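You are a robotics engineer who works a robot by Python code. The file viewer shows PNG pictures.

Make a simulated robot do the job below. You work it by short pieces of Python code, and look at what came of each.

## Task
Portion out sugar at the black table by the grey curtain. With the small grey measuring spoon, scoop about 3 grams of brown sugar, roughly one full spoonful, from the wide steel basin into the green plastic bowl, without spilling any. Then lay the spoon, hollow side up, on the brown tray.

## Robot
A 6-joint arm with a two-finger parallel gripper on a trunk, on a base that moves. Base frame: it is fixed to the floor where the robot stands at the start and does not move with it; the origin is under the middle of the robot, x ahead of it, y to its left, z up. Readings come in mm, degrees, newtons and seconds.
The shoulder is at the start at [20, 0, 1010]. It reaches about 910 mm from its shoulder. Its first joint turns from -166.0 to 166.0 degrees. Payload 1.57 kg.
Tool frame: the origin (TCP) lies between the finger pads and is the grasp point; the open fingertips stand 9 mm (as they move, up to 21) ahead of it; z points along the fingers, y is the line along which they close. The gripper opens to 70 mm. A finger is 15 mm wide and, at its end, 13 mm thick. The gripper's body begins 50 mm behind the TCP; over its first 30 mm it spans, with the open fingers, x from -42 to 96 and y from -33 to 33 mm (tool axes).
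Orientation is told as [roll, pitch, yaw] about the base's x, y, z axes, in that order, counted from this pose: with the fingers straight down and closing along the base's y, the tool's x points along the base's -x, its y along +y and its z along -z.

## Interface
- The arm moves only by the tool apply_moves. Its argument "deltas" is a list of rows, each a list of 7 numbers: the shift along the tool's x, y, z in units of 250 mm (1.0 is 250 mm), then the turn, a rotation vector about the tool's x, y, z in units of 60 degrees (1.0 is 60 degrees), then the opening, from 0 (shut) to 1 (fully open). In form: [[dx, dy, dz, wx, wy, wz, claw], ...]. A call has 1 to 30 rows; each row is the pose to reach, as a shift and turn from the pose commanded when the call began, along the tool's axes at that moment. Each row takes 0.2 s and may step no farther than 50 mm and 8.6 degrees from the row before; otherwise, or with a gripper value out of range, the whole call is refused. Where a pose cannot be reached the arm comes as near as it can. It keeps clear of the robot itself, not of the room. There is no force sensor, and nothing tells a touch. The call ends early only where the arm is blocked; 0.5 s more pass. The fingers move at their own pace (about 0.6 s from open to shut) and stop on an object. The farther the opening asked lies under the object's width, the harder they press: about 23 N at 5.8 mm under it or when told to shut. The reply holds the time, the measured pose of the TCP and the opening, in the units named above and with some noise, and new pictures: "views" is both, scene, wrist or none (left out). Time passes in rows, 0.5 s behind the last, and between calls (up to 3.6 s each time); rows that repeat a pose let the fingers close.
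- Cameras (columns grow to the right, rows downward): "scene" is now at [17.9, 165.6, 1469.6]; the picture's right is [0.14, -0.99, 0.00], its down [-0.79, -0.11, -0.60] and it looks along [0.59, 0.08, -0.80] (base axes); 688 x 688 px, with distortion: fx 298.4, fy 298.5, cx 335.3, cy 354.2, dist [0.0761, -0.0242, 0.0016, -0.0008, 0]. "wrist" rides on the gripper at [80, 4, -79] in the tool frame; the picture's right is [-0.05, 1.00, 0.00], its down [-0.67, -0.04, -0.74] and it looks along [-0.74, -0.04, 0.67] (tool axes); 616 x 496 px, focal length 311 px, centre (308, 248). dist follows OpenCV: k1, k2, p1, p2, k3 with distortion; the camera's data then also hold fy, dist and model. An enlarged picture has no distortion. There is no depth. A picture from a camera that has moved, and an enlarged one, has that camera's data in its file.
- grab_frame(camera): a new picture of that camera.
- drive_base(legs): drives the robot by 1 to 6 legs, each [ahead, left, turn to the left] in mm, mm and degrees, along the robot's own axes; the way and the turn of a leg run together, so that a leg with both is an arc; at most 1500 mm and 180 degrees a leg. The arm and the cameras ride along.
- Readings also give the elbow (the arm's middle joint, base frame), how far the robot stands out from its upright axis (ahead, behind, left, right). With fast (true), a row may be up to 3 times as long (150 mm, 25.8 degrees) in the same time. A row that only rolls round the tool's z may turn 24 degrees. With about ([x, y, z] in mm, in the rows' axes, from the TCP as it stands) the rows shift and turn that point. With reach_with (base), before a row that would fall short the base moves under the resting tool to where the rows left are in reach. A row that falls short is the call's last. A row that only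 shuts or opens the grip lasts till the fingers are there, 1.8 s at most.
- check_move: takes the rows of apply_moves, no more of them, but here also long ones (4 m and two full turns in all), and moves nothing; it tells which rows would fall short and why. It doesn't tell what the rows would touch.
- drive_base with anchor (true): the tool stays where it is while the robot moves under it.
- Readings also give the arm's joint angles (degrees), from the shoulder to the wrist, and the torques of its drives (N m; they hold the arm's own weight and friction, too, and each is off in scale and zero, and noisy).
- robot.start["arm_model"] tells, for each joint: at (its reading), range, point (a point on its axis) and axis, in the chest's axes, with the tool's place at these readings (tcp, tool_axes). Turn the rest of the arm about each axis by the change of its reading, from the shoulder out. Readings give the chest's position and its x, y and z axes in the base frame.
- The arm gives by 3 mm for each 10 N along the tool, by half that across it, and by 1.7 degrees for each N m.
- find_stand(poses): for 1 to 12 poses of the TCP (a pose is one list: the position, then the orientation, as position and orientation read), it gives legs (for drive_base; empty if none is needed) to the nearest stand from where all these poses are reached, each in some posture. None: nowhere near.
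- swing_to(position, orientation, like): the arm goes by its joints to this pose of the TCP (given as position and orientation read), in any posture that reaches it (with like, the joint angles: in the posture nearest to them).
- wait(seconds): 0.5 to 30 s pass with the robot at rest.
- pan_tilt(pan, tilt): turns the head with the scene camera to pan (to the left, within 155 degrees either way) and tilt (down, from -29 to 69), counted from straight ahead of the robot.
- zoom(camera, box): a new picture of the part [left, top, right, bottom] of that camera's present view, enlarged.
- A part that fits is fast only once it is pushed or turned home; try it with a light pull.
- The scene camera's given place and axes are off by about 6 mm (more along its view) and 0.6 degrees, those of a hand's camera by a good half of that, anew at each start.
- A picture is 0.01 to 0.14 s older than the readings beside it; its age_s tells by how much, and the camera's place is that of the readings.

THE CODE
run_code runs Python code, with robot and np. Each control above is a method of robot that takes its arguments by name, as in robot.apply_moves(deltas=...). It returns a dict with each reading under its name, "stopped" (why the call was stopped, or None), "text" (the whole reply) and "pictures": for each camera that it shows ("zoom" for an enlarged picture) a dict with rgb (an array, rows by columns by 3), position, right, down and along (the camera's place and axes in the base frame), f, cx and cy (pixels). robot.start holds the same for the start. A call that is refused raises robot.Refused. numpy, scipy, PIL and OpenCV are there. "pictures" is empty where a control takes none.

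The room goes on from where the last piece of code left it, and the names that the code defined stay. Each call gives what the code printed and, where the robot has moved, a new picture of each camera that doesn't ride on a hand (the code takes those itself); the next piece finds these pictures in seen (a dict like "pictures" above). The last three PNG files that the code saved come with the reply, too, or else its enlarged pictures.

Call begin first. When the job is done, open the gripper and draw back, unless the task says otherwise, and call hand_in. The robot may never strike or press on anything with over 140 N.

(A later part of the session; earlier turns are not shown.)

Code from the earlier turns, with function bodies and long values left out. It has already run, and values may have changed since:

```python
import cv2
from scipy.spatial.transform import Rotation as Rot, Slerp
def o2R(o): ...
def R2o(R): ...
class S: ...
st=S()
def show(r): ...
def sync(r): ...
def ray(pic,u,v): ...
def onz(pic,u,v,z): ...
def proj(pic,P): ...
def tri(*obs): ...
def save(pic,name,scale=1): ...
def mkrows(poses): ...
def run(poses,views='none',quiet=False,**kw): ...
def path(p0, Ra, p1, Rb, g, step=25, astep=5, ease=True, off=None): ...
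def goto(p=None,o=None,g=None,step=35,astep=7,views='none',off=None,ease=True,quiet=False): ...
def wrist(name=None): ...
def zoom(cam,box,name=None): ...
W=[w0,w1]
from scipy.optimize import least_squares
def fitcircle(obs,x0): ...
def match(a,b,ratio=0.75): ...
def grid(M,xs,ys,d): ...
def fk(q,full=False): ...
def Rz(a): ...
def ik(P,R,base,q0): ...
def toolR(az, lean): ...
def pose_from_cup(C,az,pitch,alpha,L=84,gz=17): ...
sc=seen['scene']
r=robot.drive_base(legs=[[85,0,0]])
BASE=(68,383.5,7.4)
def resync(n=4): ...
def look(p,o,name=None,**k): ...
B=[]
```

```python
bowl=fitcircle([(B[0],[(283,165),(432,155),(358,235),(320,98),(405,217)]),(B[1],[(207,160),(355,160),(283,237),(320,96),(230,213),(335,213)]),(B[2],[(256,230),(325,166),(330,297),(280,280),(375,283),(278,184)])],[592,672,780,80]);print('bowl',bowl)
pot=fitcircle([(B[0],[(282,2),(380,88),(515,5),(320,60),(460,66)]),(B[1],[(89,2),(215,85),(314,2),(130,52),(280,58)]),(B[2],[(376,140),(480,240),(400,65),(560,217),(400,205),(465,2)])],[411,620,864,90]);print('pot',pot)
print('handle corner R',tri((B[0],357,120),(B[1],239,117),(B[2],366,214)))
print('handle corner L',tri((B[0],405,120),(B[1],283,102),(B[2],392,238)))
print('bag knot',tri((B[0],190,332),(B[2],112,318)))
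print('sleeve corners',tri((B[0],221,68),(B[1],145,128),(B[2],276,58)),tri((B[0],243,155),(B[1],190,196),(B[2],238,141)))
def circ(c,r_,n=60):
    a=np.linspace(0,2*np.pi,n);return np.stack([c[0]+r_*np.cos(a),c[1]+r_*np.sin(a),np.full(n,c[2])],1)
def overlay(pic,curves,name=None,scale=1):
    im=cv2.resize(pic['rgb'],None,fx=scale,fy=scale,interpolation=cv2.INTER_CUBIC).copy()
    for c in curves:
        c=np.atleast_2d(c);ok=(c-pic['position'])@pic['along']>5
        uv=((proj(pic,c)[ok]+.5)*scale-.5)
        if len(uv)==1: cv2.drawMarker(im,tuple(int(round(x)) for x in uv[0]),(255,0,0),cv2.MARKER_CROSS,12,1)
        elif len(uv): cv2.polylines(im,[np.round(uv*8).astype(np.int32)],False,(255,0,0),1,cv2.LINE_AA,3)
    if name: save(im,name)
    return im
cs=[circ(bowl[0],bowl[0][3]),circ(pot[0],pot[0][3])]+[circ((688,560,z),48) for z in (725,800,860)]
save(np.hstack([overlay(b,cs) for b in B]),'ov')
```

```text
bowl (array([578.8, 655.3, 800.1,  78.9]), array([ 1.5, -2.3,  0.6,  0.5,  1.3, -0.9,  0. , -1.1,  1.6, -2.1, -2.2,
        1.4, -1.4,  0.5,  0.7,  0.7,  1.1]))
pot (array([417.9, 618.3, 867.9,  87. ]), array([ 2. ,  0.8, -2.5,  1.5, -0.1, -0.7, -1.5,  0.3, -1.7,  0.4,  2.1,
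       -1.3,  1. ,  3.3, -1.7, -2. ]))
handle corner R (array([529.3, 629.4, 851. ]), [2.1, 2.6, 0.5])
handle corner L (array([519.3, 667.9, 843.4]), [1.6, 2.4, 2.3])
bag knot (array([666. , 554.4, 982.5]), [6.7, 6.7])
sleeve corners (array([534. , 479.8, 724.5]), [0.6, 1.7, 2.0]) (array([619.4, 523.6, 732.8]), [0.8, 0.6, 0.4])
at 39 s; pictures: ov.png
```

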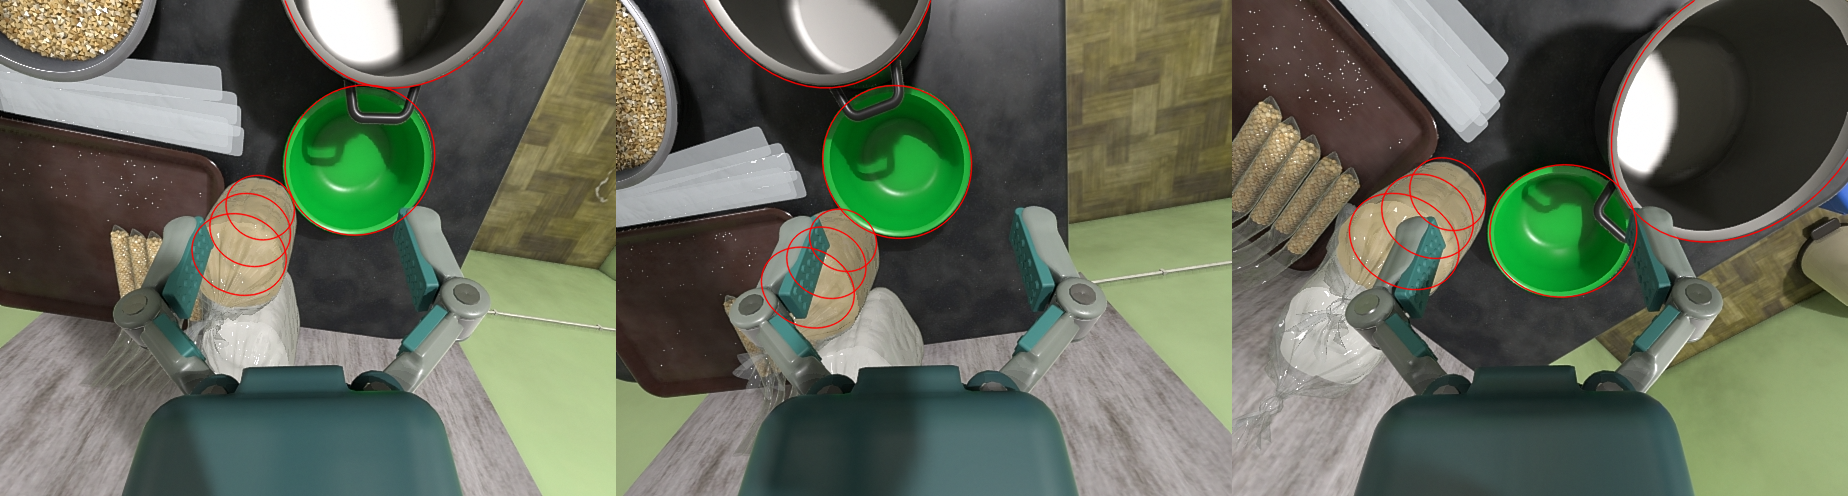

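```python
goto([440,380,1020],[0,10,0])
goto([385,130,900],[0,0,0])
V=[]
V.append(look([385,100,815],[0,0,0],'v0'))
V.append(look([385,100,815],[0,0,-45],'v1'))
V.append(look([385,85,815],[0,0,-90],'v2'))
```

```text
t 42.0 pos [438.5, 380.8, 1020.6] ori [-0.2, 10.1, -0.1] w 69.7 stopped None
  q [8.4, 4.1, 0.0, 118.3, -0.4, 67.7, -0.8] tau [-0.12, -11.01, 0.09, -8.33, -0.02, 0.25, 0.11]
t 45.8 pos [384.9, 131.1, 899.6] ori [0.0, 0.1, 0.0] w 69.7 stopped None
  q [48.0, 16.4, 0.0, 124.7, 0.0, 39.1, -40.5] tau [-0.67, -14.14, 0.1, -7.08, -0.01, -0.07, 0.12]
t 47.2 pos [384.0, 98.7, 815.3] ori [0.1, 0.1, 0.0] w 69.7 stopped None
  q [51.4, 29.7, 0.0, 122.3, 0.0, 28.2, -44.0] tau [-0.02, -17.1, -0.2, -5.8, -0.11, -0.07, 0.14]
cam in tool [ 81.2   2.9 -80.6] [-0.742 -0.036  0.669] [-0.053  0.999 -0.005]
t 49.7 pos [383.1, 100.9, 814.7] ori [0.0, 0.2, -45.0] w 69.7 stopped None
  q [51.1, 29.6, 0.0, 122.6, 0.0, 27.9, 1.2] tau [-0.09, -16.34, 0.02, -6.04, 0.09, 0.09, 0.08]
cam in tool [ 82.8   3.7 -80.1] [-0.742 -0.038  0.67 ] [-0.051  0.999  0.   ]
t 52.3 pos [383.3, 84.6, 814.1] ori [-0.2, 0.0, -90.0] w 69.7 stopped None
  q [52.7, 30.8, 0.0, 120.4, -0.2, 29.0, 44.8] tau [-0.7, -16.7, 0.06, -5.62, -0.01, -0.04, 0.06]
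cam in tool [ 80.5   4.9 -78.7] [-0.743 -0.043  0.668] [-0.053  0.999  0.004]
at 52 s; pictures: scene, v0.png, v1.png, v2.png
```

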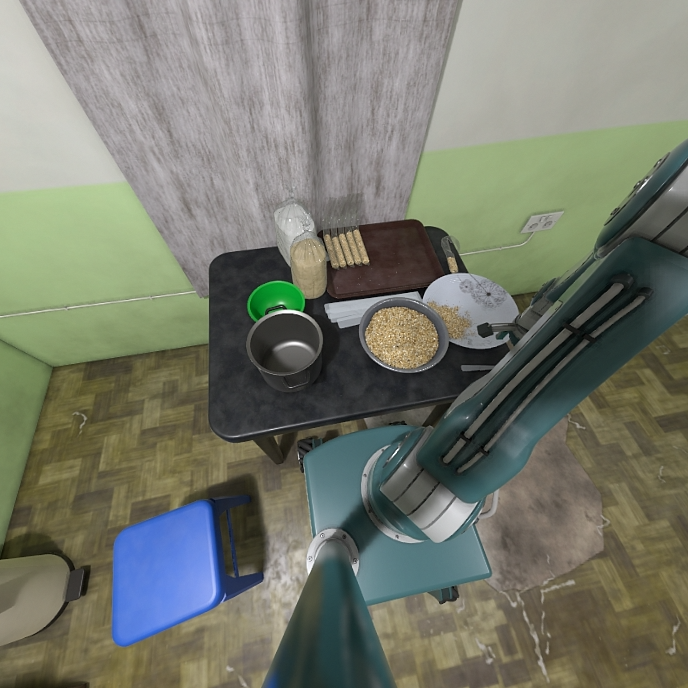

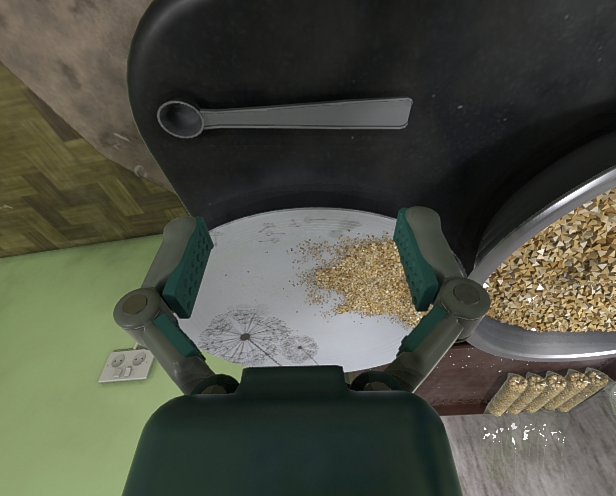

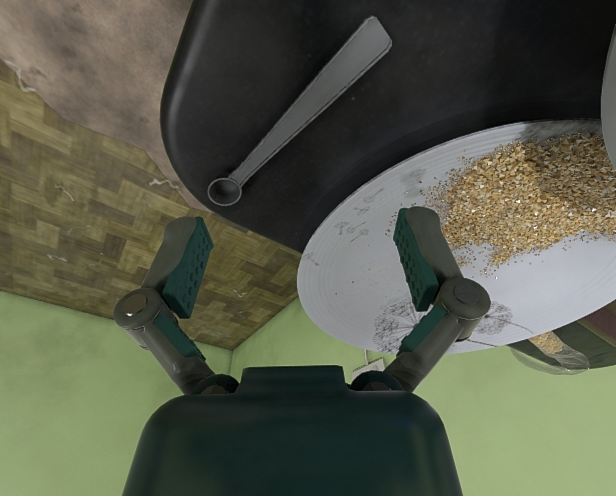

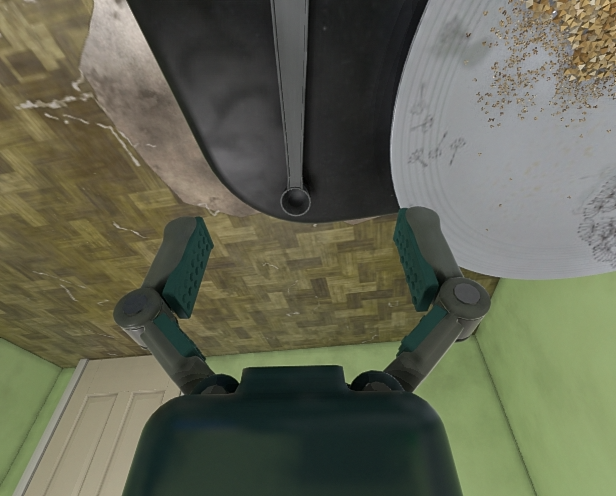

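```python
V.append(look([385,140,840],[0,0,-90],'v3'))
V.append(look([300,80,830],[0,0,0],None))
V.append(look([280,75,750],[0,0,0],None))
uv=proj(V[-1],[[377,31,730],[384,156,724]]);print(uv)
zl=zoom('wrist',[uv[0,0]-35,uv[0,1]-40,uv[0,0]+65,uv[0,1]+40],'zl')
zl2=zoom('wrist',[uv[0,0]-30,uv[0,1]-90,uv[1,0]+20,uv[0,1]+90],'zl2')
```

```text
t 53.5 pos [384.5, 139.8, 837.1] ori [-0.2, -0.1, -89.9] w 69.7 stopped None
  q [47.0, 23.9, 0.0, 127.2, -0.2, 29.0, 50.5] tau [0.27, -14.62, 0.02, -6.03, 0.1, 0.1, 0.04]
cam in tool [ 79.2   3.7 -78.7] [-0.744 -0.041  0.667] [-0.051  0.999  0.004]
t 58.0 pos [298.9, 79.4, 829.6] ori [0.1, 0.0, -0.1] w 69.7 stopped None
  q [62.6, 23.9, 0.0, 129.8, 0.3, 26.4, -55.4] tau [-0.17, -15.14, -0.15, -5.27, -0.04, 0.03, 0.07]
cam in tool [ 80.2   4.5 -80.1] [-0.744 -0.038  0.668] [-0.055  0.998 -0.005]
t 59.3 pos [278.1, 76.0, 749.4] ori [0.2, 0.0, -0.1] w 69.7 stopped None
  q [65.6, 35.9, 0.0, 130.3, 0.5, 13.9, -58.6] tau [-0.5, -16.81, -0.14, -3.73, -0.08, 0.06, 0.13]
cam in tool [ 82.1   5.1 -80. ] [-0.744 -0.036  0.667] [-0.054  0.998 -0.005]
[[246.35996192 320.21647358]
 [436.51493494 311.41531746]]
at 59 s; pictures: scene, v3.png, zl.png, zl2.png
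```

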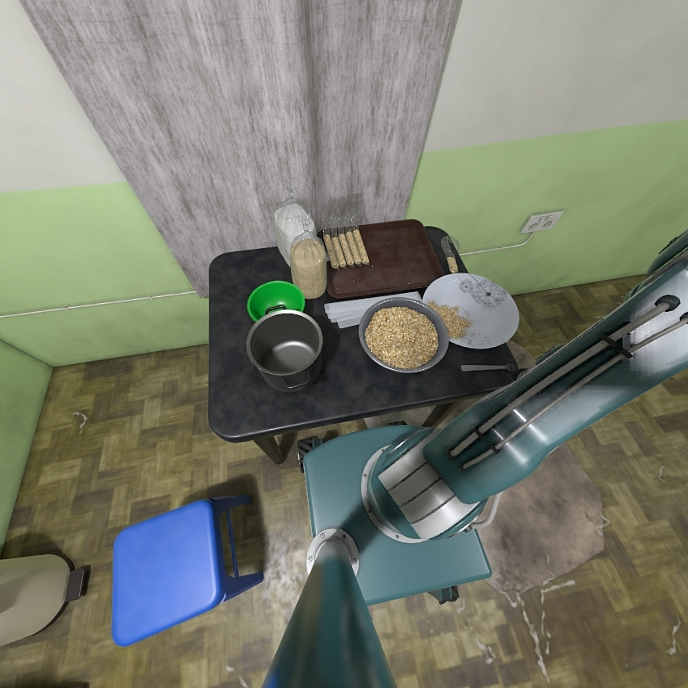

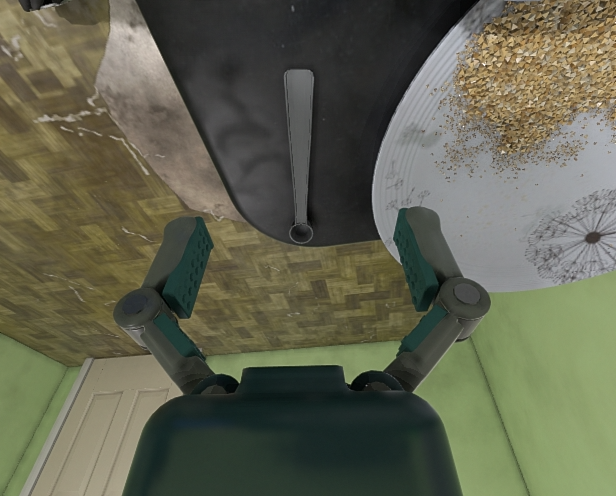

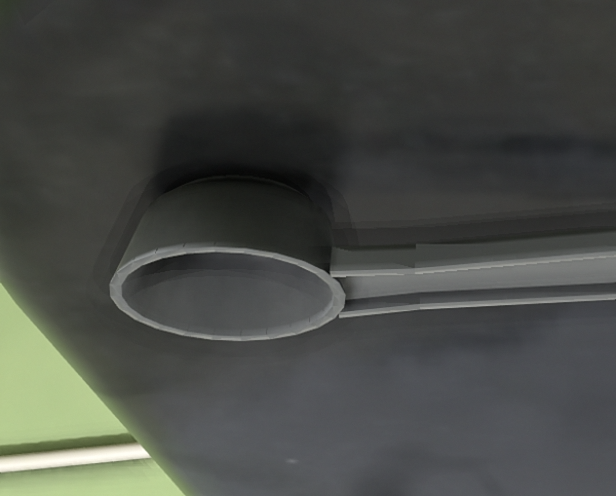

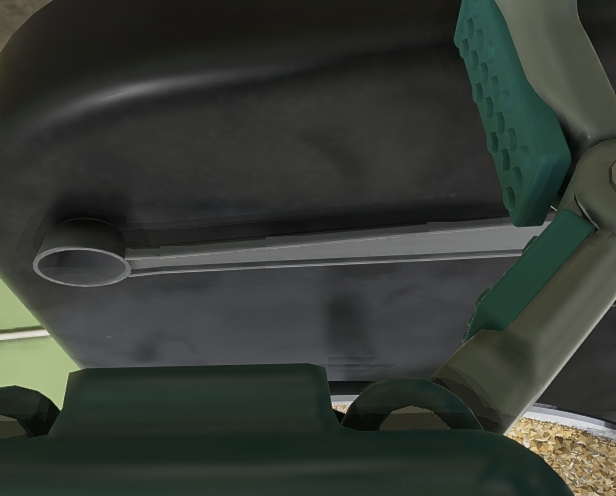

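```python
print('cup',tri((V[0],180,119),(V[1],224,192),(V[2],295.5,201.5),(V[3],301,233.5),(zl,227,292)))
print('h near',tri((V[0],412.5,97.5),(V[1],373,14.5),(V[3],284,69.5)))
print('h far',tri((V[0],407.5,128),(V[1],393.5,43),(V[3],314.5,69.5)))
print('speck',tri((V[0],461,108),(V[3],293.5,8)))
C=tri((V[0],180,119),(V[1],224,192),(V[2],295.5,201.5),(V[3],301,233.5),(zl,227,292))[0]
a=onz(zl,110,290,C[2]);b=onz(zl,345,297,C[2]);print('outer dia',np.linalg.norm(a-b))
a=onz(zl,122,290,C[2]);b=onz(zl,332,297,C[2]);print('inner dia',np.linalg.norm(a-b))
for dz in (10,12,14):
    a=onz(zl,155,203,C[2]-dz);b=onz(zl,322,208,C[2]-dz);print(dz,'bottom dia',np.linalg.norm(a-b),(a+b)/2,onz(zl,240,176,C[2]-dz))
goto([290,80,830],[0,0,0])
goto([383,118,800],[0,0,-90])
r=goto(g=0.0);r=goto(g=0.0)
wc=wrist('wc');zc=zoom('wrist',[228,170,388,330],'zc')
```

```text
cup (array([373.5,  34.1, 736.4]), [2.2, 1.6, 1.7, 0.9, 0.7])
h near (array([372.7, 155.8, 728.6]), [2.4, 0.7, 1.8])
h far (array([388.9, 155.4, 729.1]), [2.3, 1.5, 1.0])
speck (array([380.5, 183. , 728. ]), [1.9, 1.9])
outer dia 23.76875364740723
inner dia 21.229181344489003
10 bottom dia 17.46202452469649 [374.33486113  33.31561455 726.4       ] [368.46022496  34.5927532  726.4       ]
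12 bottom dia 17.79912924525048 [377.74093953  32.41244108 724.4       ] [371.7528934   33.71423492 724.4       ]
14 bottom dia 18.136233965804472 [381.14701793  31.50926762 722.4       ] [375.04556183  32.83571664 722.4       ]
t 60.6 pos [286.7, 82.3, 829.6] ori [0.1, 0.0, -0.1] w 69.7 stopped None
  q [63.9, 22.9, 0.0, 131.6, 0.2, 25.7, -56.6] tau [0.31, -14.38, 0.19, -5.48, 0.1, 0.07, 0.01]
t 65.2 pos [381.9, 117.5, 799.2] ori [-0.1, 0.1, -89.9] w 69.7 stopped None
  q [49.7, 30.7, 0.0, 124.9, 0.1, 24.5, 47.4] tau [-0.9, -15.75, 0.09, -4.92, 0.05, -0.04, 0.09]
t 66.2 pos [382.0, 118.0, 799.0] ori [-0.2, 0.2, -89.9] w 0.1 stopped None
  q [49.6, 30.7, 0.0, 124.8, 0.0, 24.7, 47.6] tau [-0.42, -16.4, 0.17, -5.51, -0.01, 0.09, 0.07]
t 66.5 pos [382.7, 117.7, 799.4] ori [-0.2, 0.2, -89.9] w 0.1 stopped None
  q [49.6, 30.7, 0.0, 124.8, 0.0, 24.7, 47.6] tau [-0.34, -16.39, 0.1, -5.11, 0.01, 0.0, 0.1]
at 67 s; pictures: scene, wc.png, zc.png
```

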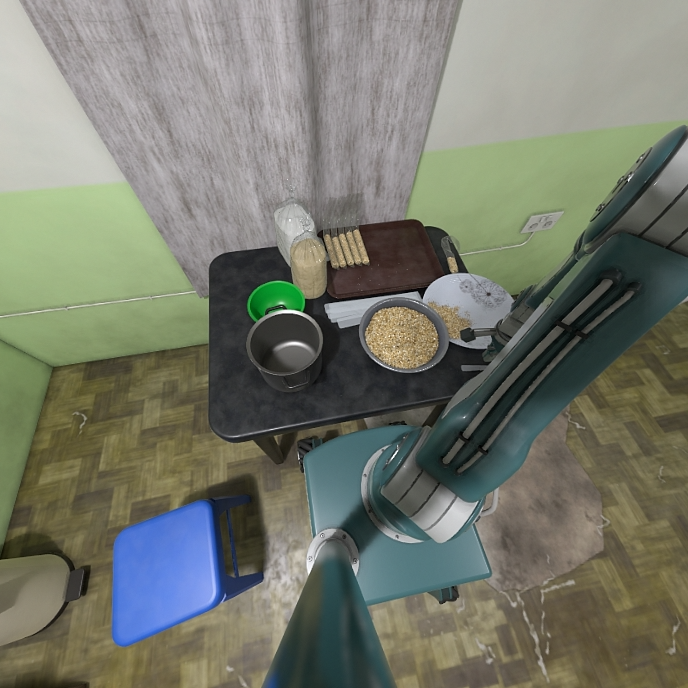

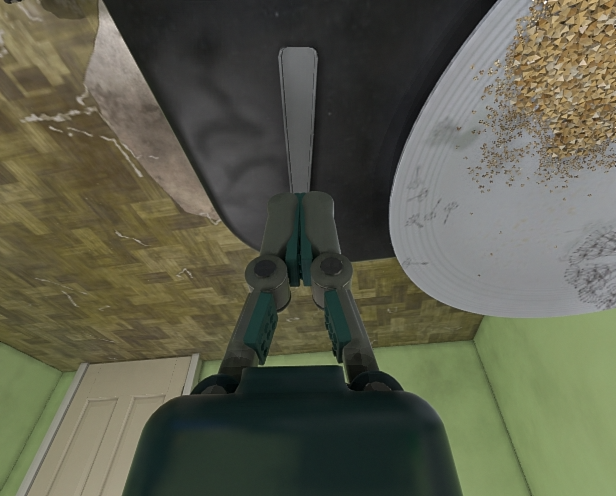

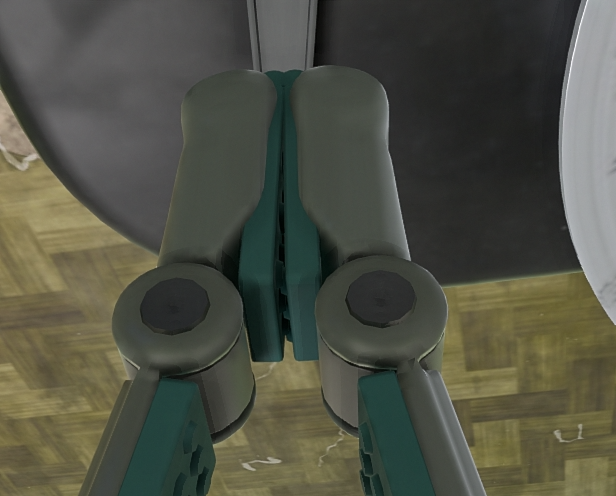

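```python
print(proj(wc,st.p+st.R@[7.5,0,21]),proj(wc,st.p+st.R@[7.5,0,-15]))
goto([353,118,790],quiet=True);goto([353,118,756],step=15,quiet=True)
base_t=None
for z in np.arange(755,738,-1.):
    r=run([(np.array([353,118,z]),st.R,0.0)],quiet=True)
    print(z,r['position'],round(r['position'][2]-z,1),r['joint torques'])
    if base_t is None: base_t=r['joint torques'][1];dz0=r['position'][2]-z
    if r['joint torques'][1]-base_t>2.5 or r['position'][2]-z-dz0>2: break
wt=wrist('wt')
goto([353,118,790])
```

```text
[[306.86307105 182.76216212]] [[306.10965416 252.22899946]]
755.0 [351.6, 119.3, 753.6] -1.4 [-0.35, -16.42, 0.01, -4.26, -0.07, -0.01, 0.12]
754.0 [353.3, 120.8, 753.1] -0.9 [-0.44, -16.28, -0.04, -4.45, -0.09, -0.06, 0.14]
753.0 [351.8, 120.5, 751.7] -1.3 [0.06, -16.17, 0.21, -4.37, 0.01, -0.08, 0.03]
752.0 [351.9, 118.2, 750.9] -1.1 [0.4, -16.26, -0.08, -4.66, -0.09, 0.01, 0.04]
751.0 [351.3, 119.3, 749.4] -1.6 [0.16, -16.66, 0.16, -4.19, 0.05, 0.12, 0.04]
750.0 [350.3, 119.7, 748.9] -1.1 [-0.45, -16.44, 0.05, -3.91, -0.04, -0.1, 0.1]
749.0 [351.4, 119.9, 748.8] -0.2 [-0.6, -16.53, 0.02, -3.85, -0.02, -0.07, 0.09]
748.0 [352.8, 120.0, 747.6] -0.4 [-0.35, -16.5, 0.01, -4.5, -0.01, -0.11, 0.1]
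747.0 [350.8, 118.4, 747.2] 0.2 [0.34, -16.38, 0.21, -4.17, 0.03, -0.08, 0.04]
746.0 [351.5, 118.5, 746.4] 0.4 [0.4, -16.03, -0.05, -4.36, 0.04, -0.09, 0.02]
745.0 [350.8, 119.4, 744.3] -0.7 [-0.46, -16.67, 0.19, -4.27, -0.08, -0.06, 0.13]
744.0 [351.8, 118.7, 743.0] -1.0 [0.1, -16.45, 0.08, -4.17, 0.09, -0.04, 0.03]
743.0 [352.1, 120.0, 741.3] -1.7 [-0.46, -17.39, 0.13, -3.97, -0.01, -0.08, 0.09]
742.0 [351.8, 119.6, 740.8] -1.2 [0.07, -16.37, 0.05, -4.2, 0.1, -0.03, 0.04]
741.0 [349.8, 118.1, 740.1] -0.9 [-0.1, -16.93, 0.23, -4.0, 0.0, -0.04, 0.07]
740.0 [352.1, 118.0, 739.5] -0.5 [-0.73, -16.65, 0.32, -3.22, -0.06, -0.01, 0.13]
739.0 [352.0, 118.3, 739.5] 0.5 [-0.31, -16.33, -0.01, -2.97, 0.0, 0.2, 0.07]
t 78.2 pos [350.1, 119.3, 789.9] ori [-0.2, 0.2, -89.9] w 0.1 stopped None
  q [52.7, 30.3, 0.0, 129.2, 0.0, 20.8, 44.5] tau [-0.61, -15.89, -0.06, -5.08, -0.08, 0.06, 0.1]
at 78 s; pictures: scene, wt.png
```

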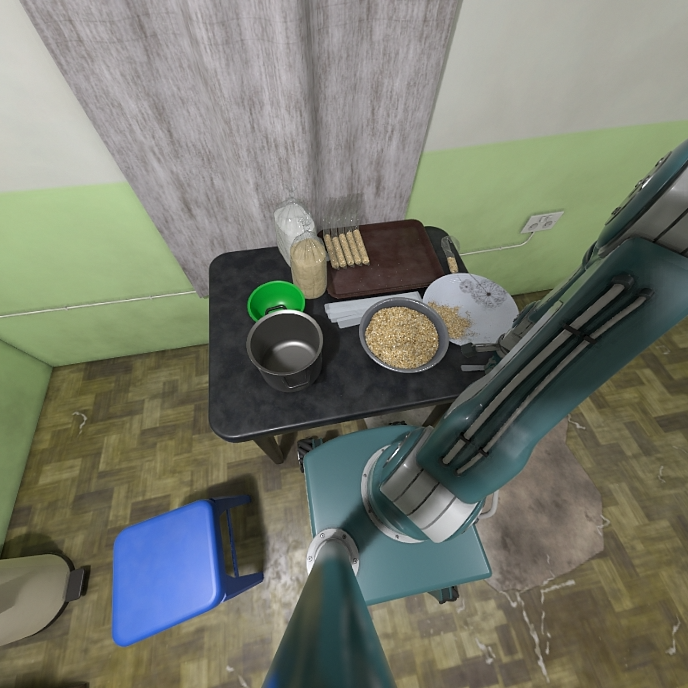

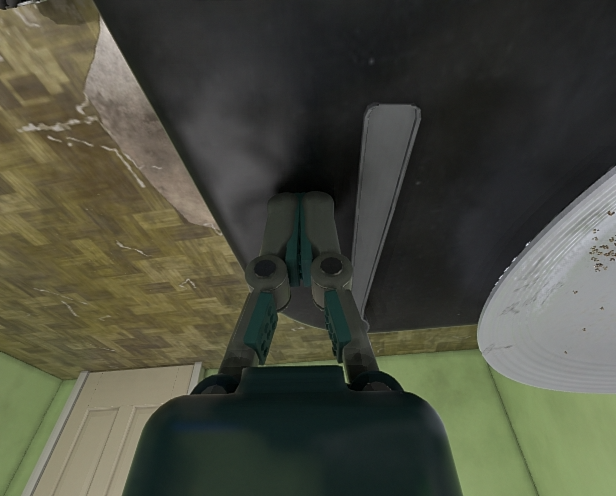

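```python
goto([353,118,745],step=15,quiet=True)
for z in np.arange(743,734.5,-1.):
    r=run([(np.array([353,118,z]),st.R,0.0)],quiet=True)
    r2=robot.wait(seconds=0.5)
    dz=(r['position'][2]+r2['position'][2])/2-z
    print(z,r['position'],round(dz,1),np.mean([r['joint torques'],r2['joint torques']],0).round(2),r['width'])
    if dz>2.6: break
goto([353,118,790],step=15)
```

```text
743.0 [350.9, 118.2, 741.8] -1.2 [ -0.02 -16.92   0.18  -4.1    0.03  -0.05   0.08] 0.1
742.0 [350.7, 118.6, 741.3] -0.7 [ -0.36 -16.84  -0.04  -3.87  -0.02  -0.02   0.11] 0.1
741.0 [350.6, 118.6, 741.3] 0.3 [ -0.21 -16.88  -0.04  -3.94  -0.02   0.02   0.06] 0.1
740.0 [349.4, 118.3, 740.2] 0.2 [-2.800e-01 -1.626e+01 -1.000e-02 -3.480e+00 -2.000e-02 -3.000e-02
  8.000e-02] 0.1
739.0 [349.4, 118.3, 740.2] 1.2 [ -0.62 -15.32  -0.12  -4.42   0.    -0.33   0.12] 0.1
738.0 [349.4, 118.3, 740.1] 2.1 [-6.600e-01 -1.436e+01  5.000e-02 -4.270e+00  1.000e-02 -4.700e-01
  1.000e-01] 0.1
737.0 [349.4, 118.3, 740.1] 3.1 [  0.7  -12.95   0.03  -4.69  -0.08  -0.77   0.02] 0.1
t 87.1 pos [351.7, 118.2, 788.4] ori [-0.2, 0.2, -89.8] w 0.1 stopped None
  q [52.7, 30.5, 0.0, 128.9, 0.0, 20.8, 44.5] tau [-0.44, -15.23, 0.24, -4.63, -0.07, 0.08, 0.14]
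at 87 s; pictures: scene
```

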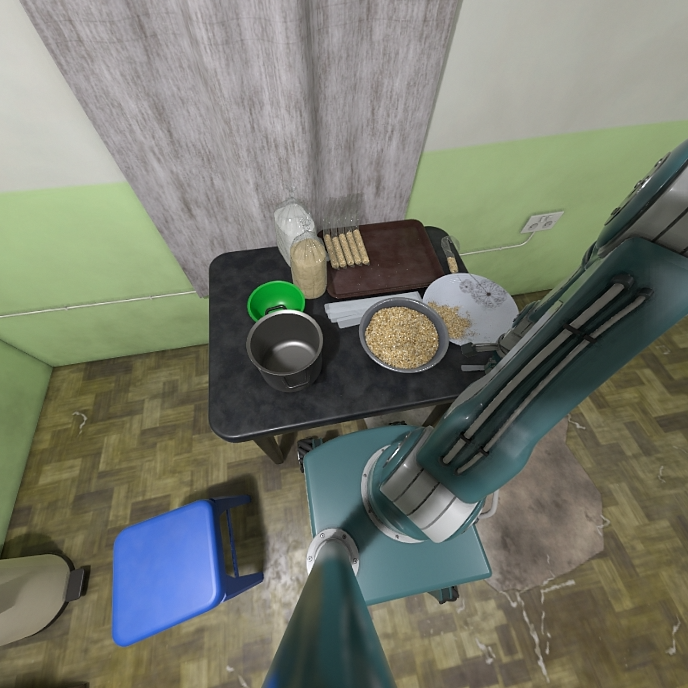

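```python
CAM_R=np.array([[-0.0535,0.9986,0.0009],[-0.6662,-0.035,-0.745],[-0.7438,-0.0405,0.6671]]) # rows right,down,along in tool axes
def toolR_of(pic): return np.array([pic['right'],pic['down'],pic['along']]).T@CAM_R
def corr(pic,x):
    T=toolR_of(pic);q=dict(pic);q['position']=pic['position']+T@x[:3]
    D=Rot.from_rotvec(T@np.radians(x[3:6])).as_matrix()
    for k in('right','down','along'): q[k]=D@pic[k]
    return q
tracks=[[(V[0],180,119),(V[1],224,192),(V[2],295.5,201.5),(V[3],301,233.5),(zl,227,292),(W[1],243,103.5),(W[2],198.5,56),(W[3],219,145),(W[4],15,86),(W[0],402,12)],
[(V[0],412.5,97.5),(V[1],373,14.5),(V[3],284,69.5),(wc,279,46),(wt,366.5,103),(W[1],370,92),(W[2],406,37.5),(W[3],390,133),(W[4],177,74.5)],
[(V[0],407.5,128),(V[1],393.5,43),(V[3],314.5,69.5),(wc,318,47),(wt,423,104),(W[1],369,109.5),(W[2],402,69),(W[3],388,157),(W[4],181,98.5)],
[(V[0],461,108),(V[3],293.5,8),(wt,371.5,62),(W[2],450,48),(W[3],428,143),(W[4],210,83)],
[(W[0],364.5,214),(W[1],266.5,264.5),(W[2],250,293),(V[0],245,337),(V[3],594,238),(W[5],76.5,257)],
[(B[0],357,120),(B[1],239,117),(B[2],366,214)],[(B[0],243,155),(B[1],190,196),(B[2],238,141)]]
tipcam=dict(position=np.array([80,4,-79.]),right=CAM_R[0],down=CAM_R[1],along=CAM_R[2],f=311.3,cx=308,cy=248)
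def res(x):
    out=[]
    for i,t in enumerate(tracks):
        P=x[7+3*i:10+3*i]
        for pic,u,v in t:
            o,d=ray(corr(pic,x),u,v);out+=list(np.cross(d,P-o))
    o,d=ray(corr(tipcam,x),301.3,192.5);out+=list(2*np.cross(d,np.array([7,0,x[6]])-o))
    out.append(2*(x[7+9+2]-(740-x[6])));out.append((x[6]-20.5)/0.7)
    out+=list(x[:3]/3)+list(x[3:6]/0.35)
    return out
x0=np.r_[np.zeros(6),20.5,np.concatenate([tri(*t)[0] for t in tracks])]
s=least_squares(res,x0);HE=s.x[:6];print(HE.round(2),s.x[6],s.x[7:].reshape(-1,3).round(1),np.std(s.fun))
```

```text
[ 2.65  1.98  5.19  0.02 -0.24 -0.22] 19.864000938570296 [[375.   34.  728.9]
 [373.9 158.4 718.7]
 [390.5 158.2 720.5]
 [379.3 182.8 721.4]
 [622.1  19.4 732.2]
 [525.9 630.7 841.6]
 [618.6 523.3 721. ]] 1.2763629961100504
at 87 s; pictures: none, as the robot has not moved
```

```python
_wrist=wrist
def wristc(name=None): return corr(_wrist(name),HE)
def zoomc(box,name=None): return corr(zoom('wrist',box,name),HE)
goto([379.5,110,790],[0,0,-93.3],g=0.48)
goto([379.5,110,760],step=15)
p=wristc()
sp=[np.array([[375,34,731],[382.2,158.3,722.5]]),np.array([379.5,110,725.]),st.p+st.R@[7.5,0,20]]
overlay(p,sp,'g0',1.5)
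print(onz(p,308,100,722))
```

```text
t 87.9 pos [379.5, 110.0, 789.6] ori [-0.2, 0.2, -93.3] w 34.2 stopped None
  q [50.8, 32.5, 0.0, 124.2, 0.1, 23.6, 49.8] tau [0.1, -17.14, -0.07, -5.03, 0.11, -0.07, 0.04]
t 89.2 pos [380.9, 108.6, 759.4] ori [-0.1, 0.2, -93.3] w 34.2 stopped None
  q [50.8, 37.1, 0.0, 123.2, 0.3, 19.8, 49.7] tau [-0.69, -17.88, -0.03, -4.43, 0.04, -0.08, 0.14]
[387.18008001 144.96202073 722.        ]
at 89 s; pictures: scene, g0.png
```

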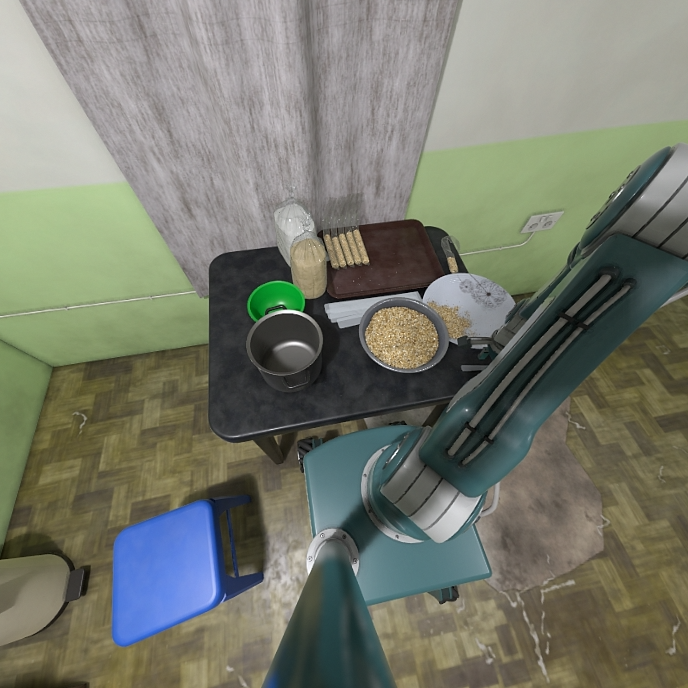

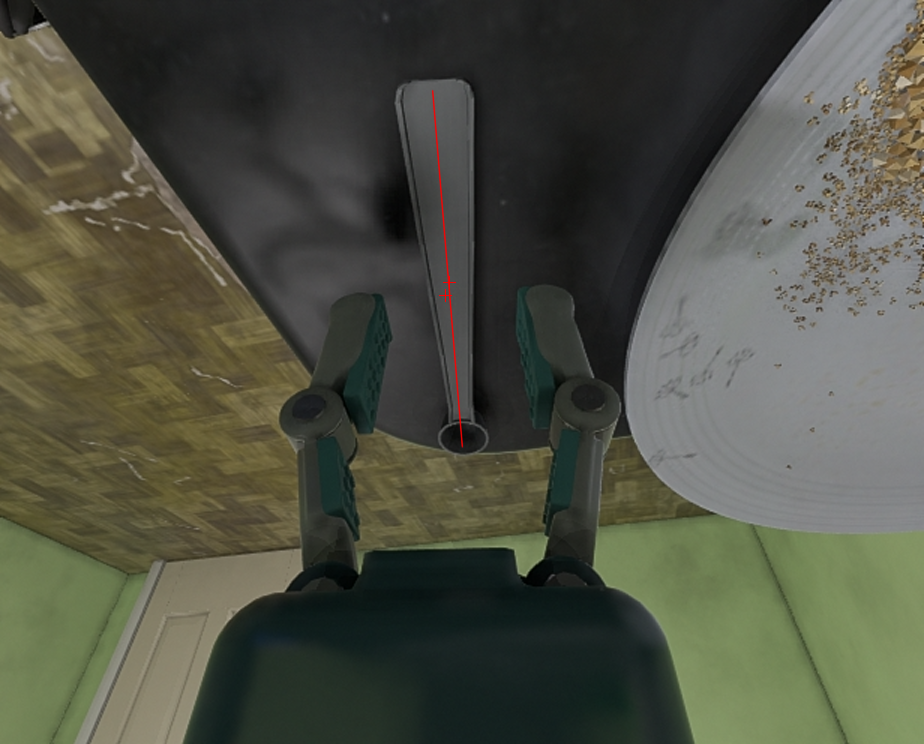

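```python
goto([379.5,110,741.3],step=8)
p1=wristc()
for g in (0.36,0.28,0.22,0.16,0.1): r=run([(st.p,st.R,g)],quiet=True);print(g,r['width'],r['position'])
r=goto(g=0.1)
p2=wristc()
goto([379.5,110,762],step=8)
p3=wristc()
save(np.hstack([q['rgb'][20:400,180:430] for q in (p1,p2,p3)]),'g1',2)
```

```text
t 90.3 pos [379.2, 109.6, 740.1] ori [-0.1, 0.2, -93.3] w 34.2 stopped None
  q [50.7, 39.9, 0.0, 122.9, 0.3, 17.4, 49.7] tau [-0.68, -17.91, -0.02, -3.93, 0.07, -0.08, 0.12]
0.36 24.9 [379.6, 110.1, 740.1]
0.28 20.6 [379.4, 109.7, 740.3]
0.22 15.3 [379.2, 109.8, 740.4]
0.16 14.3 [379.9, 109.7, 740.4]
0.1 14.3 [379.7, 109.6, 740.4]
t 94.6 pos [379.7, 109.6, 740.4] ori [0.0, 0.1, -93.2] w 14.3 stopped None
  q [50.7, 39.8, 0.0, 123.0, 0.0, 17.2, 49.9] tau [0.18, -16.9, -0.06, -4.06, -0.01, 0.05, 0.09]
t 96.0 pos [377.9, 110.9, 761.8] ori [0.0, 0.0, -93.2] w 14.3 stopped None
  q [50.7, 36.4, 0.0, 123.9, -0.1, 19.7, 50.0] tau [0.11, -17.23, 0.08, -4.71, 0.13, 0.07, 0.05]
at 96 s; pictures: scene, g1.png
```

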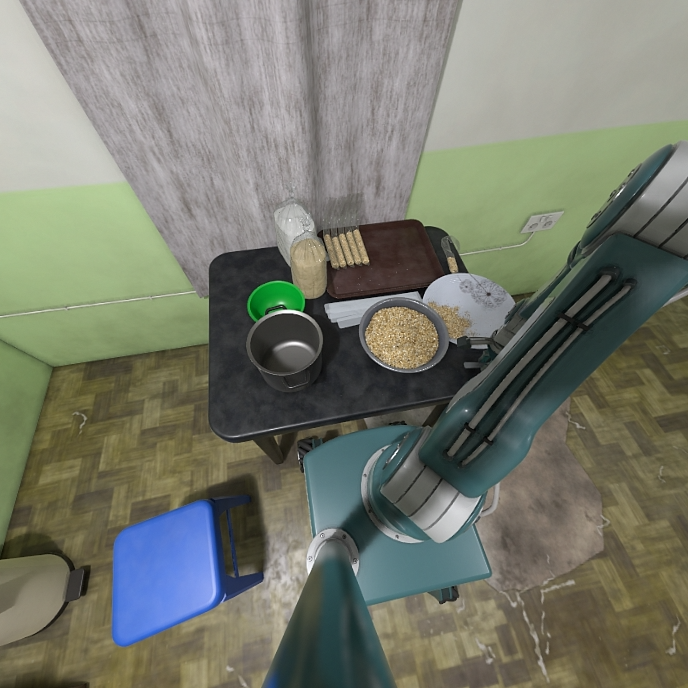

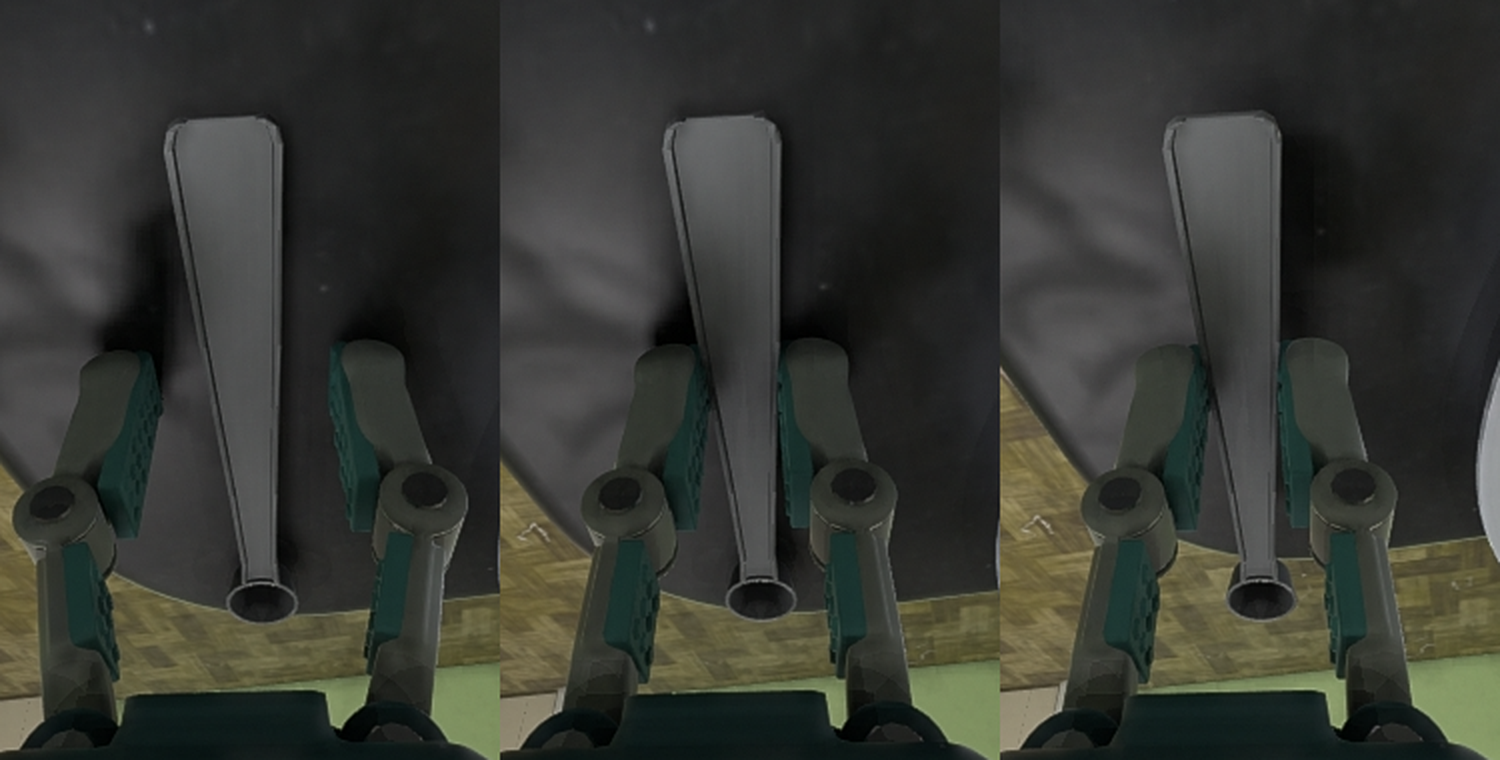

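```python
goto([368,132,755],[0,0,-65],step=15,astep=5)
goto([368,132,741.3],step=5)
r=run([(st.p,st.R,0.3)],quiet=True);r=run([(st.p,st.R,0.42)]);
p1=wristc()
Gp=np.array([368,132,725.]) # grip point on the handle
AL=25;GZ=15.5
R=toolR(-65,AL)
P=Gp+[0,0,12]-R@[0,0,GZ]
goto([368,132,753],step=8,quiet=True)
goto(P,R,step=10,astep=4,off=[0,0,GZ])
p2=wristc()
save(np.hstack([q['rgb'][0:400,160:450] for q in (p1,p2)]),'g1',2)
sc=robot.grab_frame(camera='scene')['pictures']['scene']
uv=proj(sc,st.p)[0];zz=zoom('scene',[uv[0]-80,uv[1]-60,uv[0]+40,uv[1]+60],'zz')
print('lowest corner',st.p+st.R@[7.5,0,20],'box corner',st.p+st.R@[96,0,-50])
```

```text
t 98.2 pos [367.8, 133.8, 754.1] ori [0.1, 0.0, -65.2] w 14.3 stopped None
  q [49.5, 36.0, 0.0, 128.0, 0.5, 16.0, 22.5] tau [0.07, -16.42, 0.08, -3.82, 0.07, -0.09, 0.06]
t 99.5 pos [366.7, 132.8, 740.9] ori [0.1, 0.0, -65.2] w 14.3 stopped None
  q [49.5, 38.2, 0.0, 127.6, 0.6, 14.2, 22.4] tau [-0.58, -16.7, 0.03, -4.24, 0.04, 0.09, 0.12]
t 100.8 pos [366.8, 132.8, 740.6] ori [0.0, 0.1, -65.2] w 29.4 stopped None
  q [49.5, 38.3, 0.0, 127.5, 0.3, 14.4, 22.7] tau [-0.54, -17.44, 0.14, -3.43, 0.01, -0.03, 0.1]
!!! off 2.2809865505715736 15.700316472944024 t: 103.1
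position: [366.1, 135.9, 750.5]
orientation: [0.0, -9.3, -65.1]
width: 29.4
joint angles: [47.2, 34.9, 0.0, 133.5, -50.8, 5.1, 75.7]
joint torques: [-0.53, -16.05, -0.01, -3.34, -0.05, 0.05, 0.1]
elbow: [268.0, 236.1, 1283.6]
out of reach, approached as far as the arm can: row 5 (row 5: the arm can't take that pose from this posture; short by 0.0 mm and 3.0 degrees)
joints allow a turn about the tool's z of: [100.0, -260.0]
robot x, y, heading: [70.6, 383.1, 7.3]
stands out: [374.0, 354.0, 319.0, 330.0]
chest position: [66.7, 382.4, 1009.3]
chest axes: [[0.9917, 0.1284, -0.0009], [-0.1284, 0.9917, 0.0005], [0.0009, -0.0004, 1.0]]
head pan, tilt: [-10.1, 61.9]
Traceback (most recent call last):
  File "code23", line 10, in <module>
    goto(P,R,step=10,astep=4,off=[0,0,GZ])
    ~~~~^^^^^^^^^^^^^^^^^^^^^^^^^^^^^^^^^^
  File "code2", line 81, in goto
    return run(path(st.p,st.R,p,R,g,step,astep,ease,off),views,quiet)
  File "code2", line 59, in run
    raise RuntimeError('stopped/off')
RuntimeError: stopped/off
at 103 s; pictures: scene
```

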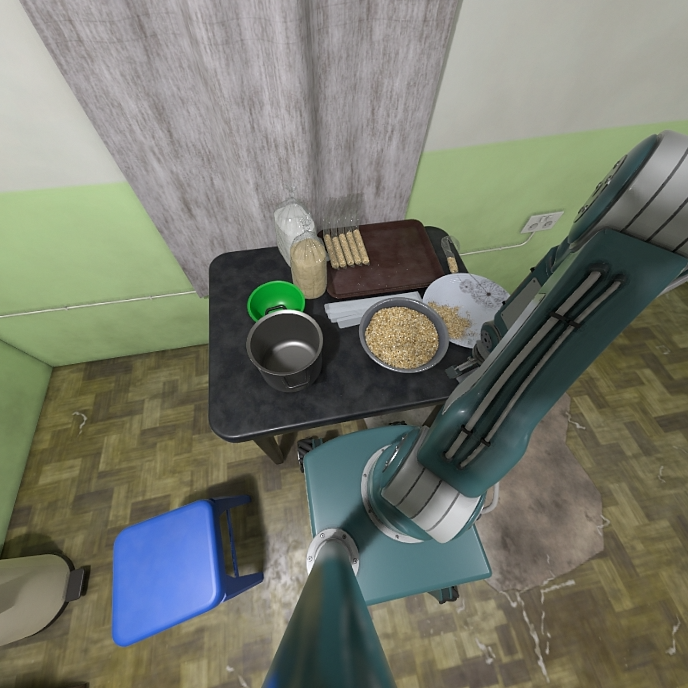

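```python
r=robot.wait(seconds=0.5);sync(r);st.g=0.42
r=goto(st.p+[0,0,70],[0,0,-65],step=15,astep=3)
R=toolR(-65,AL)
for h in (0,12,40,80):
    P=Gp+[0,0,h]-R@[0,0,GZ]
    for q0 in ([45,30,0,135,30,-15,0],[45,30,0,135,-140,15,160]):
        q,e,pts=ik(P,R,BASE,q0);print(h,q.round(1),round(e,1),pts[5].round())
p1=wristc('g1')
```

```text
t 105.4 pos [366.8, 136.4, 821.2] ori [0.1, -0.4, -65.0] w 29.4 stopped None
  q [49.1, 25.2, 0.0, 129.8, 0.0, 24.6, 23.3] tau [0.06, -15.08, -0.15, -5.59, 0.1, 0.04, 0.05]
0 [ 42.9  38.6   0.  140.4  30.6 -24.2  -1.3] 0.0 [331. 211. 912.]
0 [  42.2   38.3    0.   139.4 -142.3   22.5  172. ] 7.4 [339. 211. 915.]
12 [ 42.9  36.2   0.  141.   32.8 -22.7  -3.6] 0.0 [331. 211. 924.]
12 [  42.5   36.     0.   140.4 -142.6   21.7  172. ] 4.5 [336. 211. 926.]
40 [ 42.9  30.6   0.  142.2  39.7 -19.1 -11.1] 0.0 [331. 211. 952.]
40 [  42.9   30.6    0.   142.1 -140.3   19.   168.9] 0.0 [331. 211. 952.]
80 [ 42.9  22.7   0.  143.   57.5 -14.3 -29.6] 0.0 [331. 211. 992.]
80 [  42.9   22.7    0.   143.  -122.5   14.3  150.4] 0.0 [331. 211. 992.]
at 105 s; pictures: scene, g1.png
```

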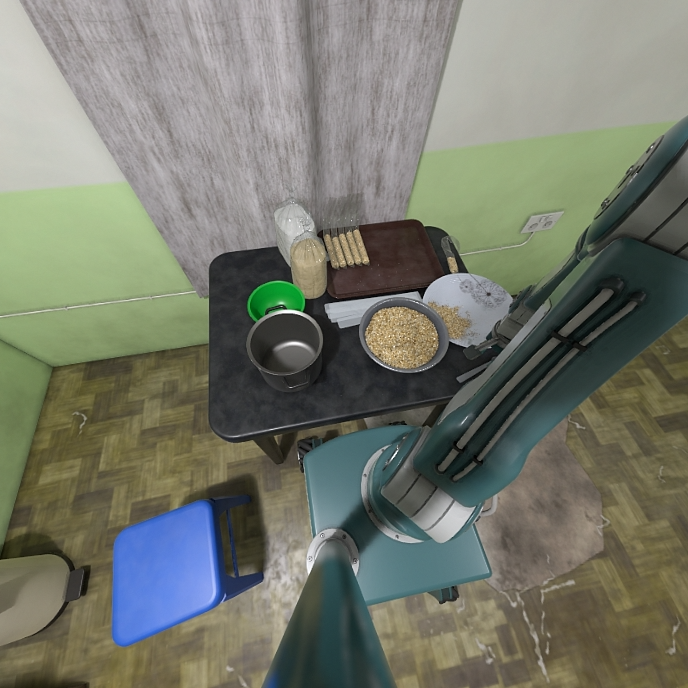

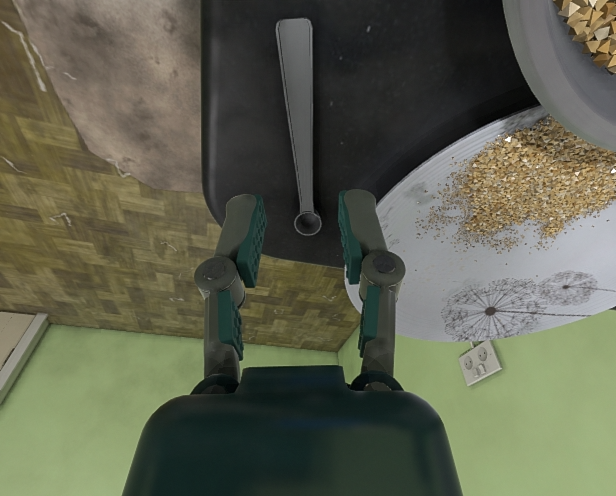

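```python
def fkw(q):
    p,R=fk(q);B=Rz(BASE[2]);return B@p+[BASE[0],BASE[1],1009],B@R
def simswing(q0,q1,pt=(96,0,-50)):
    for s in np.linspace(0,1,6):
        p,R=fkw(np.array(q0)*(1-s)+np.array(q1)*s);print(round(s,1),p.round(),(p+R@pt).round(),R2o(R).round())
R=toolR(-65,AL);P=Gp+[0,0,60]-R@[0,0,GZ]
q,e,_=ik(P,R,BASE,[45,30,0,135,30,-15,0]);simswing(r['joint angles'],q)
print(onz(p1,307.5,223.5,730),onz(p1,294,19,722))
```

```text
0.0 [368. 136. 822.] [327. 223. 872.] [  0.  -0. -65.]
0.2 [382. 146. 814.] [335. 234. 856.] [  5.  -4. -64.]
0.4 [390. 149. 808.] [340. 240. 841.] [  7.  -9. -65.]
0.6 [390. 148. 803.] [340. 241. 827.] [  7. -15. -65.]
0.8 [382. 144. 800.] [334. 240. 814.] [  5. -20. -66.]
1.0 [365. 138. 799.] [320. 236. 804.] [ -0. -25. -65.]
[398.63213837  65.55072399 730.        ] [346.77315165 177.52300352 722.        ]
at 105 s; pictures: none, as the robot has not moved
```

```python
def swing(P,R,q):
    r=robot.swing_to(position=[float(x) for x in P],orientation=[float(x) for x in R2o(R)],like=[float(x) for x in q])
    st.p,st.R,st.last=np.array(P,float),R,r;show(r);return r
r=swing(P,R,q)
Gp=np.array([367.5,132.5,725.])
r=goto(Gp+[0,0,14]-R@[0,0,GZ],step=10)
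p2=wristc()
overlay(p2,[np.array([[398.6,65.5,730],[346.8,177.5,722]]),Gp,st.p+st.R@[7.5,0,20]],'g1',1.5)
sc=robot.grab_frame(camera='scene')['pictures']['scene']
uv=proj(sc,st.p)[0];zz=zoom('scene',[uv[0]-80,uv[1]-60,uv[0]+40,uv[1]+60],'zz')
print('lowest corner',st.p+st.R@[7.5,0,20],'box corner',st.p+st.R@[96,0,-50])
```

```text
t 107.3 pos [365.5, 139.1, 798.1] ori [0.0, -24.9, -64.9] w 29.4 stopped None
  q [43.0, 26.3, 0.0, 142.5, 48.1, -16.1, -19.9] tau [0.0, -13.98, -0.05, -3.83, -0.1, -0.53, 0.11]
t 109.4 pos [362.9, 139.4, 752.1] ori [0.0, -24.8, -64.9] w 29.4 stopped None
  q [42.9, 35.4, 0.0, 141.3, 33.3, -22.1, -4.2] tau [-0.11, -14.89, 0.14, -2.97, -0.08, -0.7, 0.09]
lowest corner [365.43106122 136.93685354 731.751978  ] box corner [319.03116095 236.44176078 757.79180692]
at 109 s; pictures: scene, g1.png, zz.png
```

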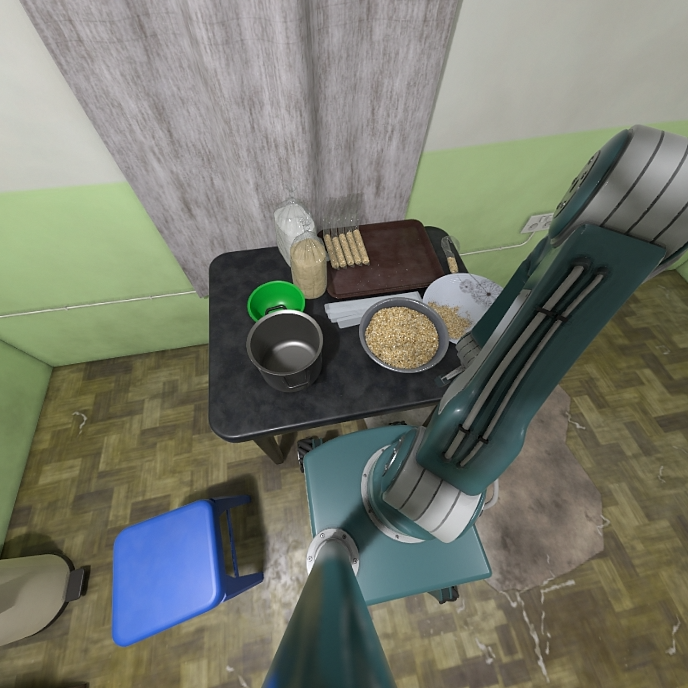

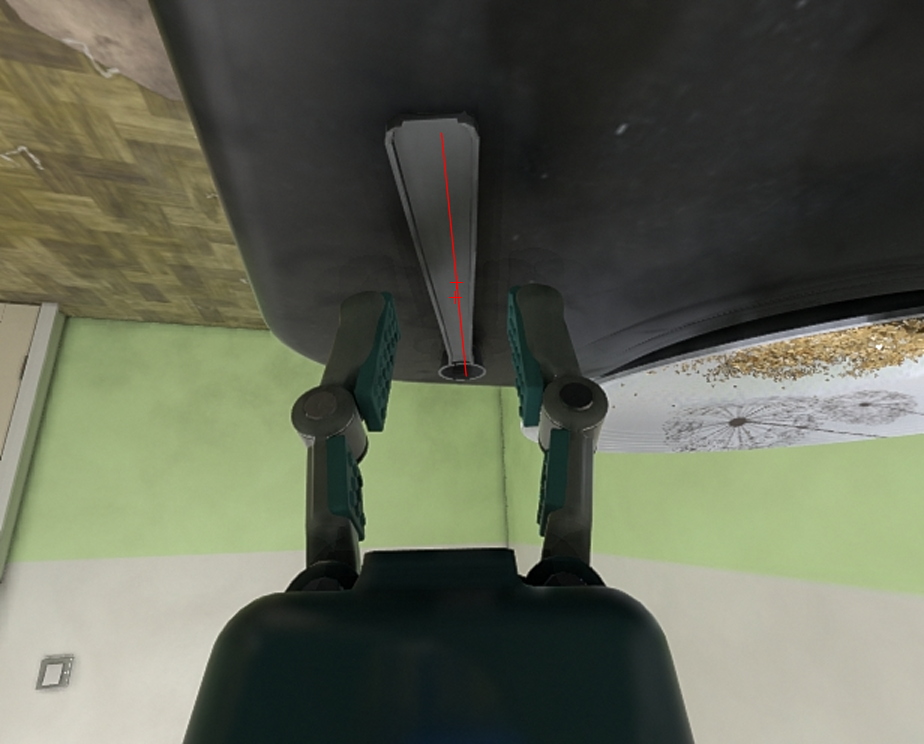

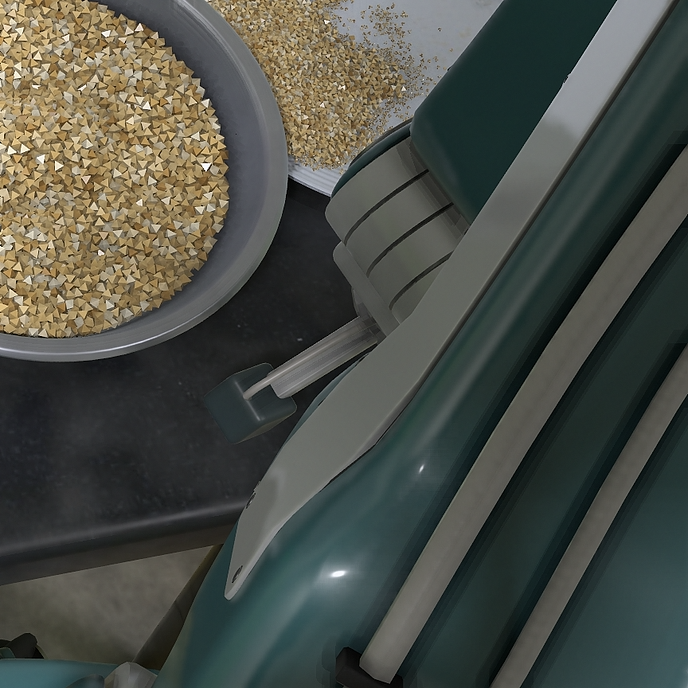

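```python
goto(g=0.33,quiet=True)
p0=st.p.copy()
goto(p0-[0,0,8],step=5,quiet=True)
for d in (9,10,11,12,13,14):
    r=run([(p0-[0,0,d],st.R,0.33)],quiet=True);r2=robot.wait(seconds=0.5)
    t=np.mean([r['joint torques'],r2['joint torques']],0).round(2)
    print(d,r['position'],round(r['position'][2]-st.p[2],1),t)
    if d==9: t0=t
    if t[1]-t0[1]>1.2 or abs(t[5]-t0[5])>0.3: break
```

```text
9 [365.4, 138.6, 744.3] 0.3 [ -0.04 -15.34   0.12  -2.78  -0.03  -0.63   0.11]
10 [364.8, 139.2, 742.6] -0.4 [-1.100e-01 -1.562e+01 -4.000e-02 -2.680e+00  1.000e-02 -6.200e-01
  1.000e-01]
11 [364.8, 139.2, 742.6] 0.6 [ -0.12 -15.64  -0.06  -2.52  -0.04  -0.57   0.08]
12 [365.1, 137.8, 741.9] 0.9 [  0.07 -14.97   0.08  -2.5   -0.06  -0.49   0.1 ]
13 [365.2, 137.8, 741.9] 1.9 [ -0.9  -13.61  -0.06  -2.86  -0.08  -0.32   0.07]
at 116 s; pictures: scene
```

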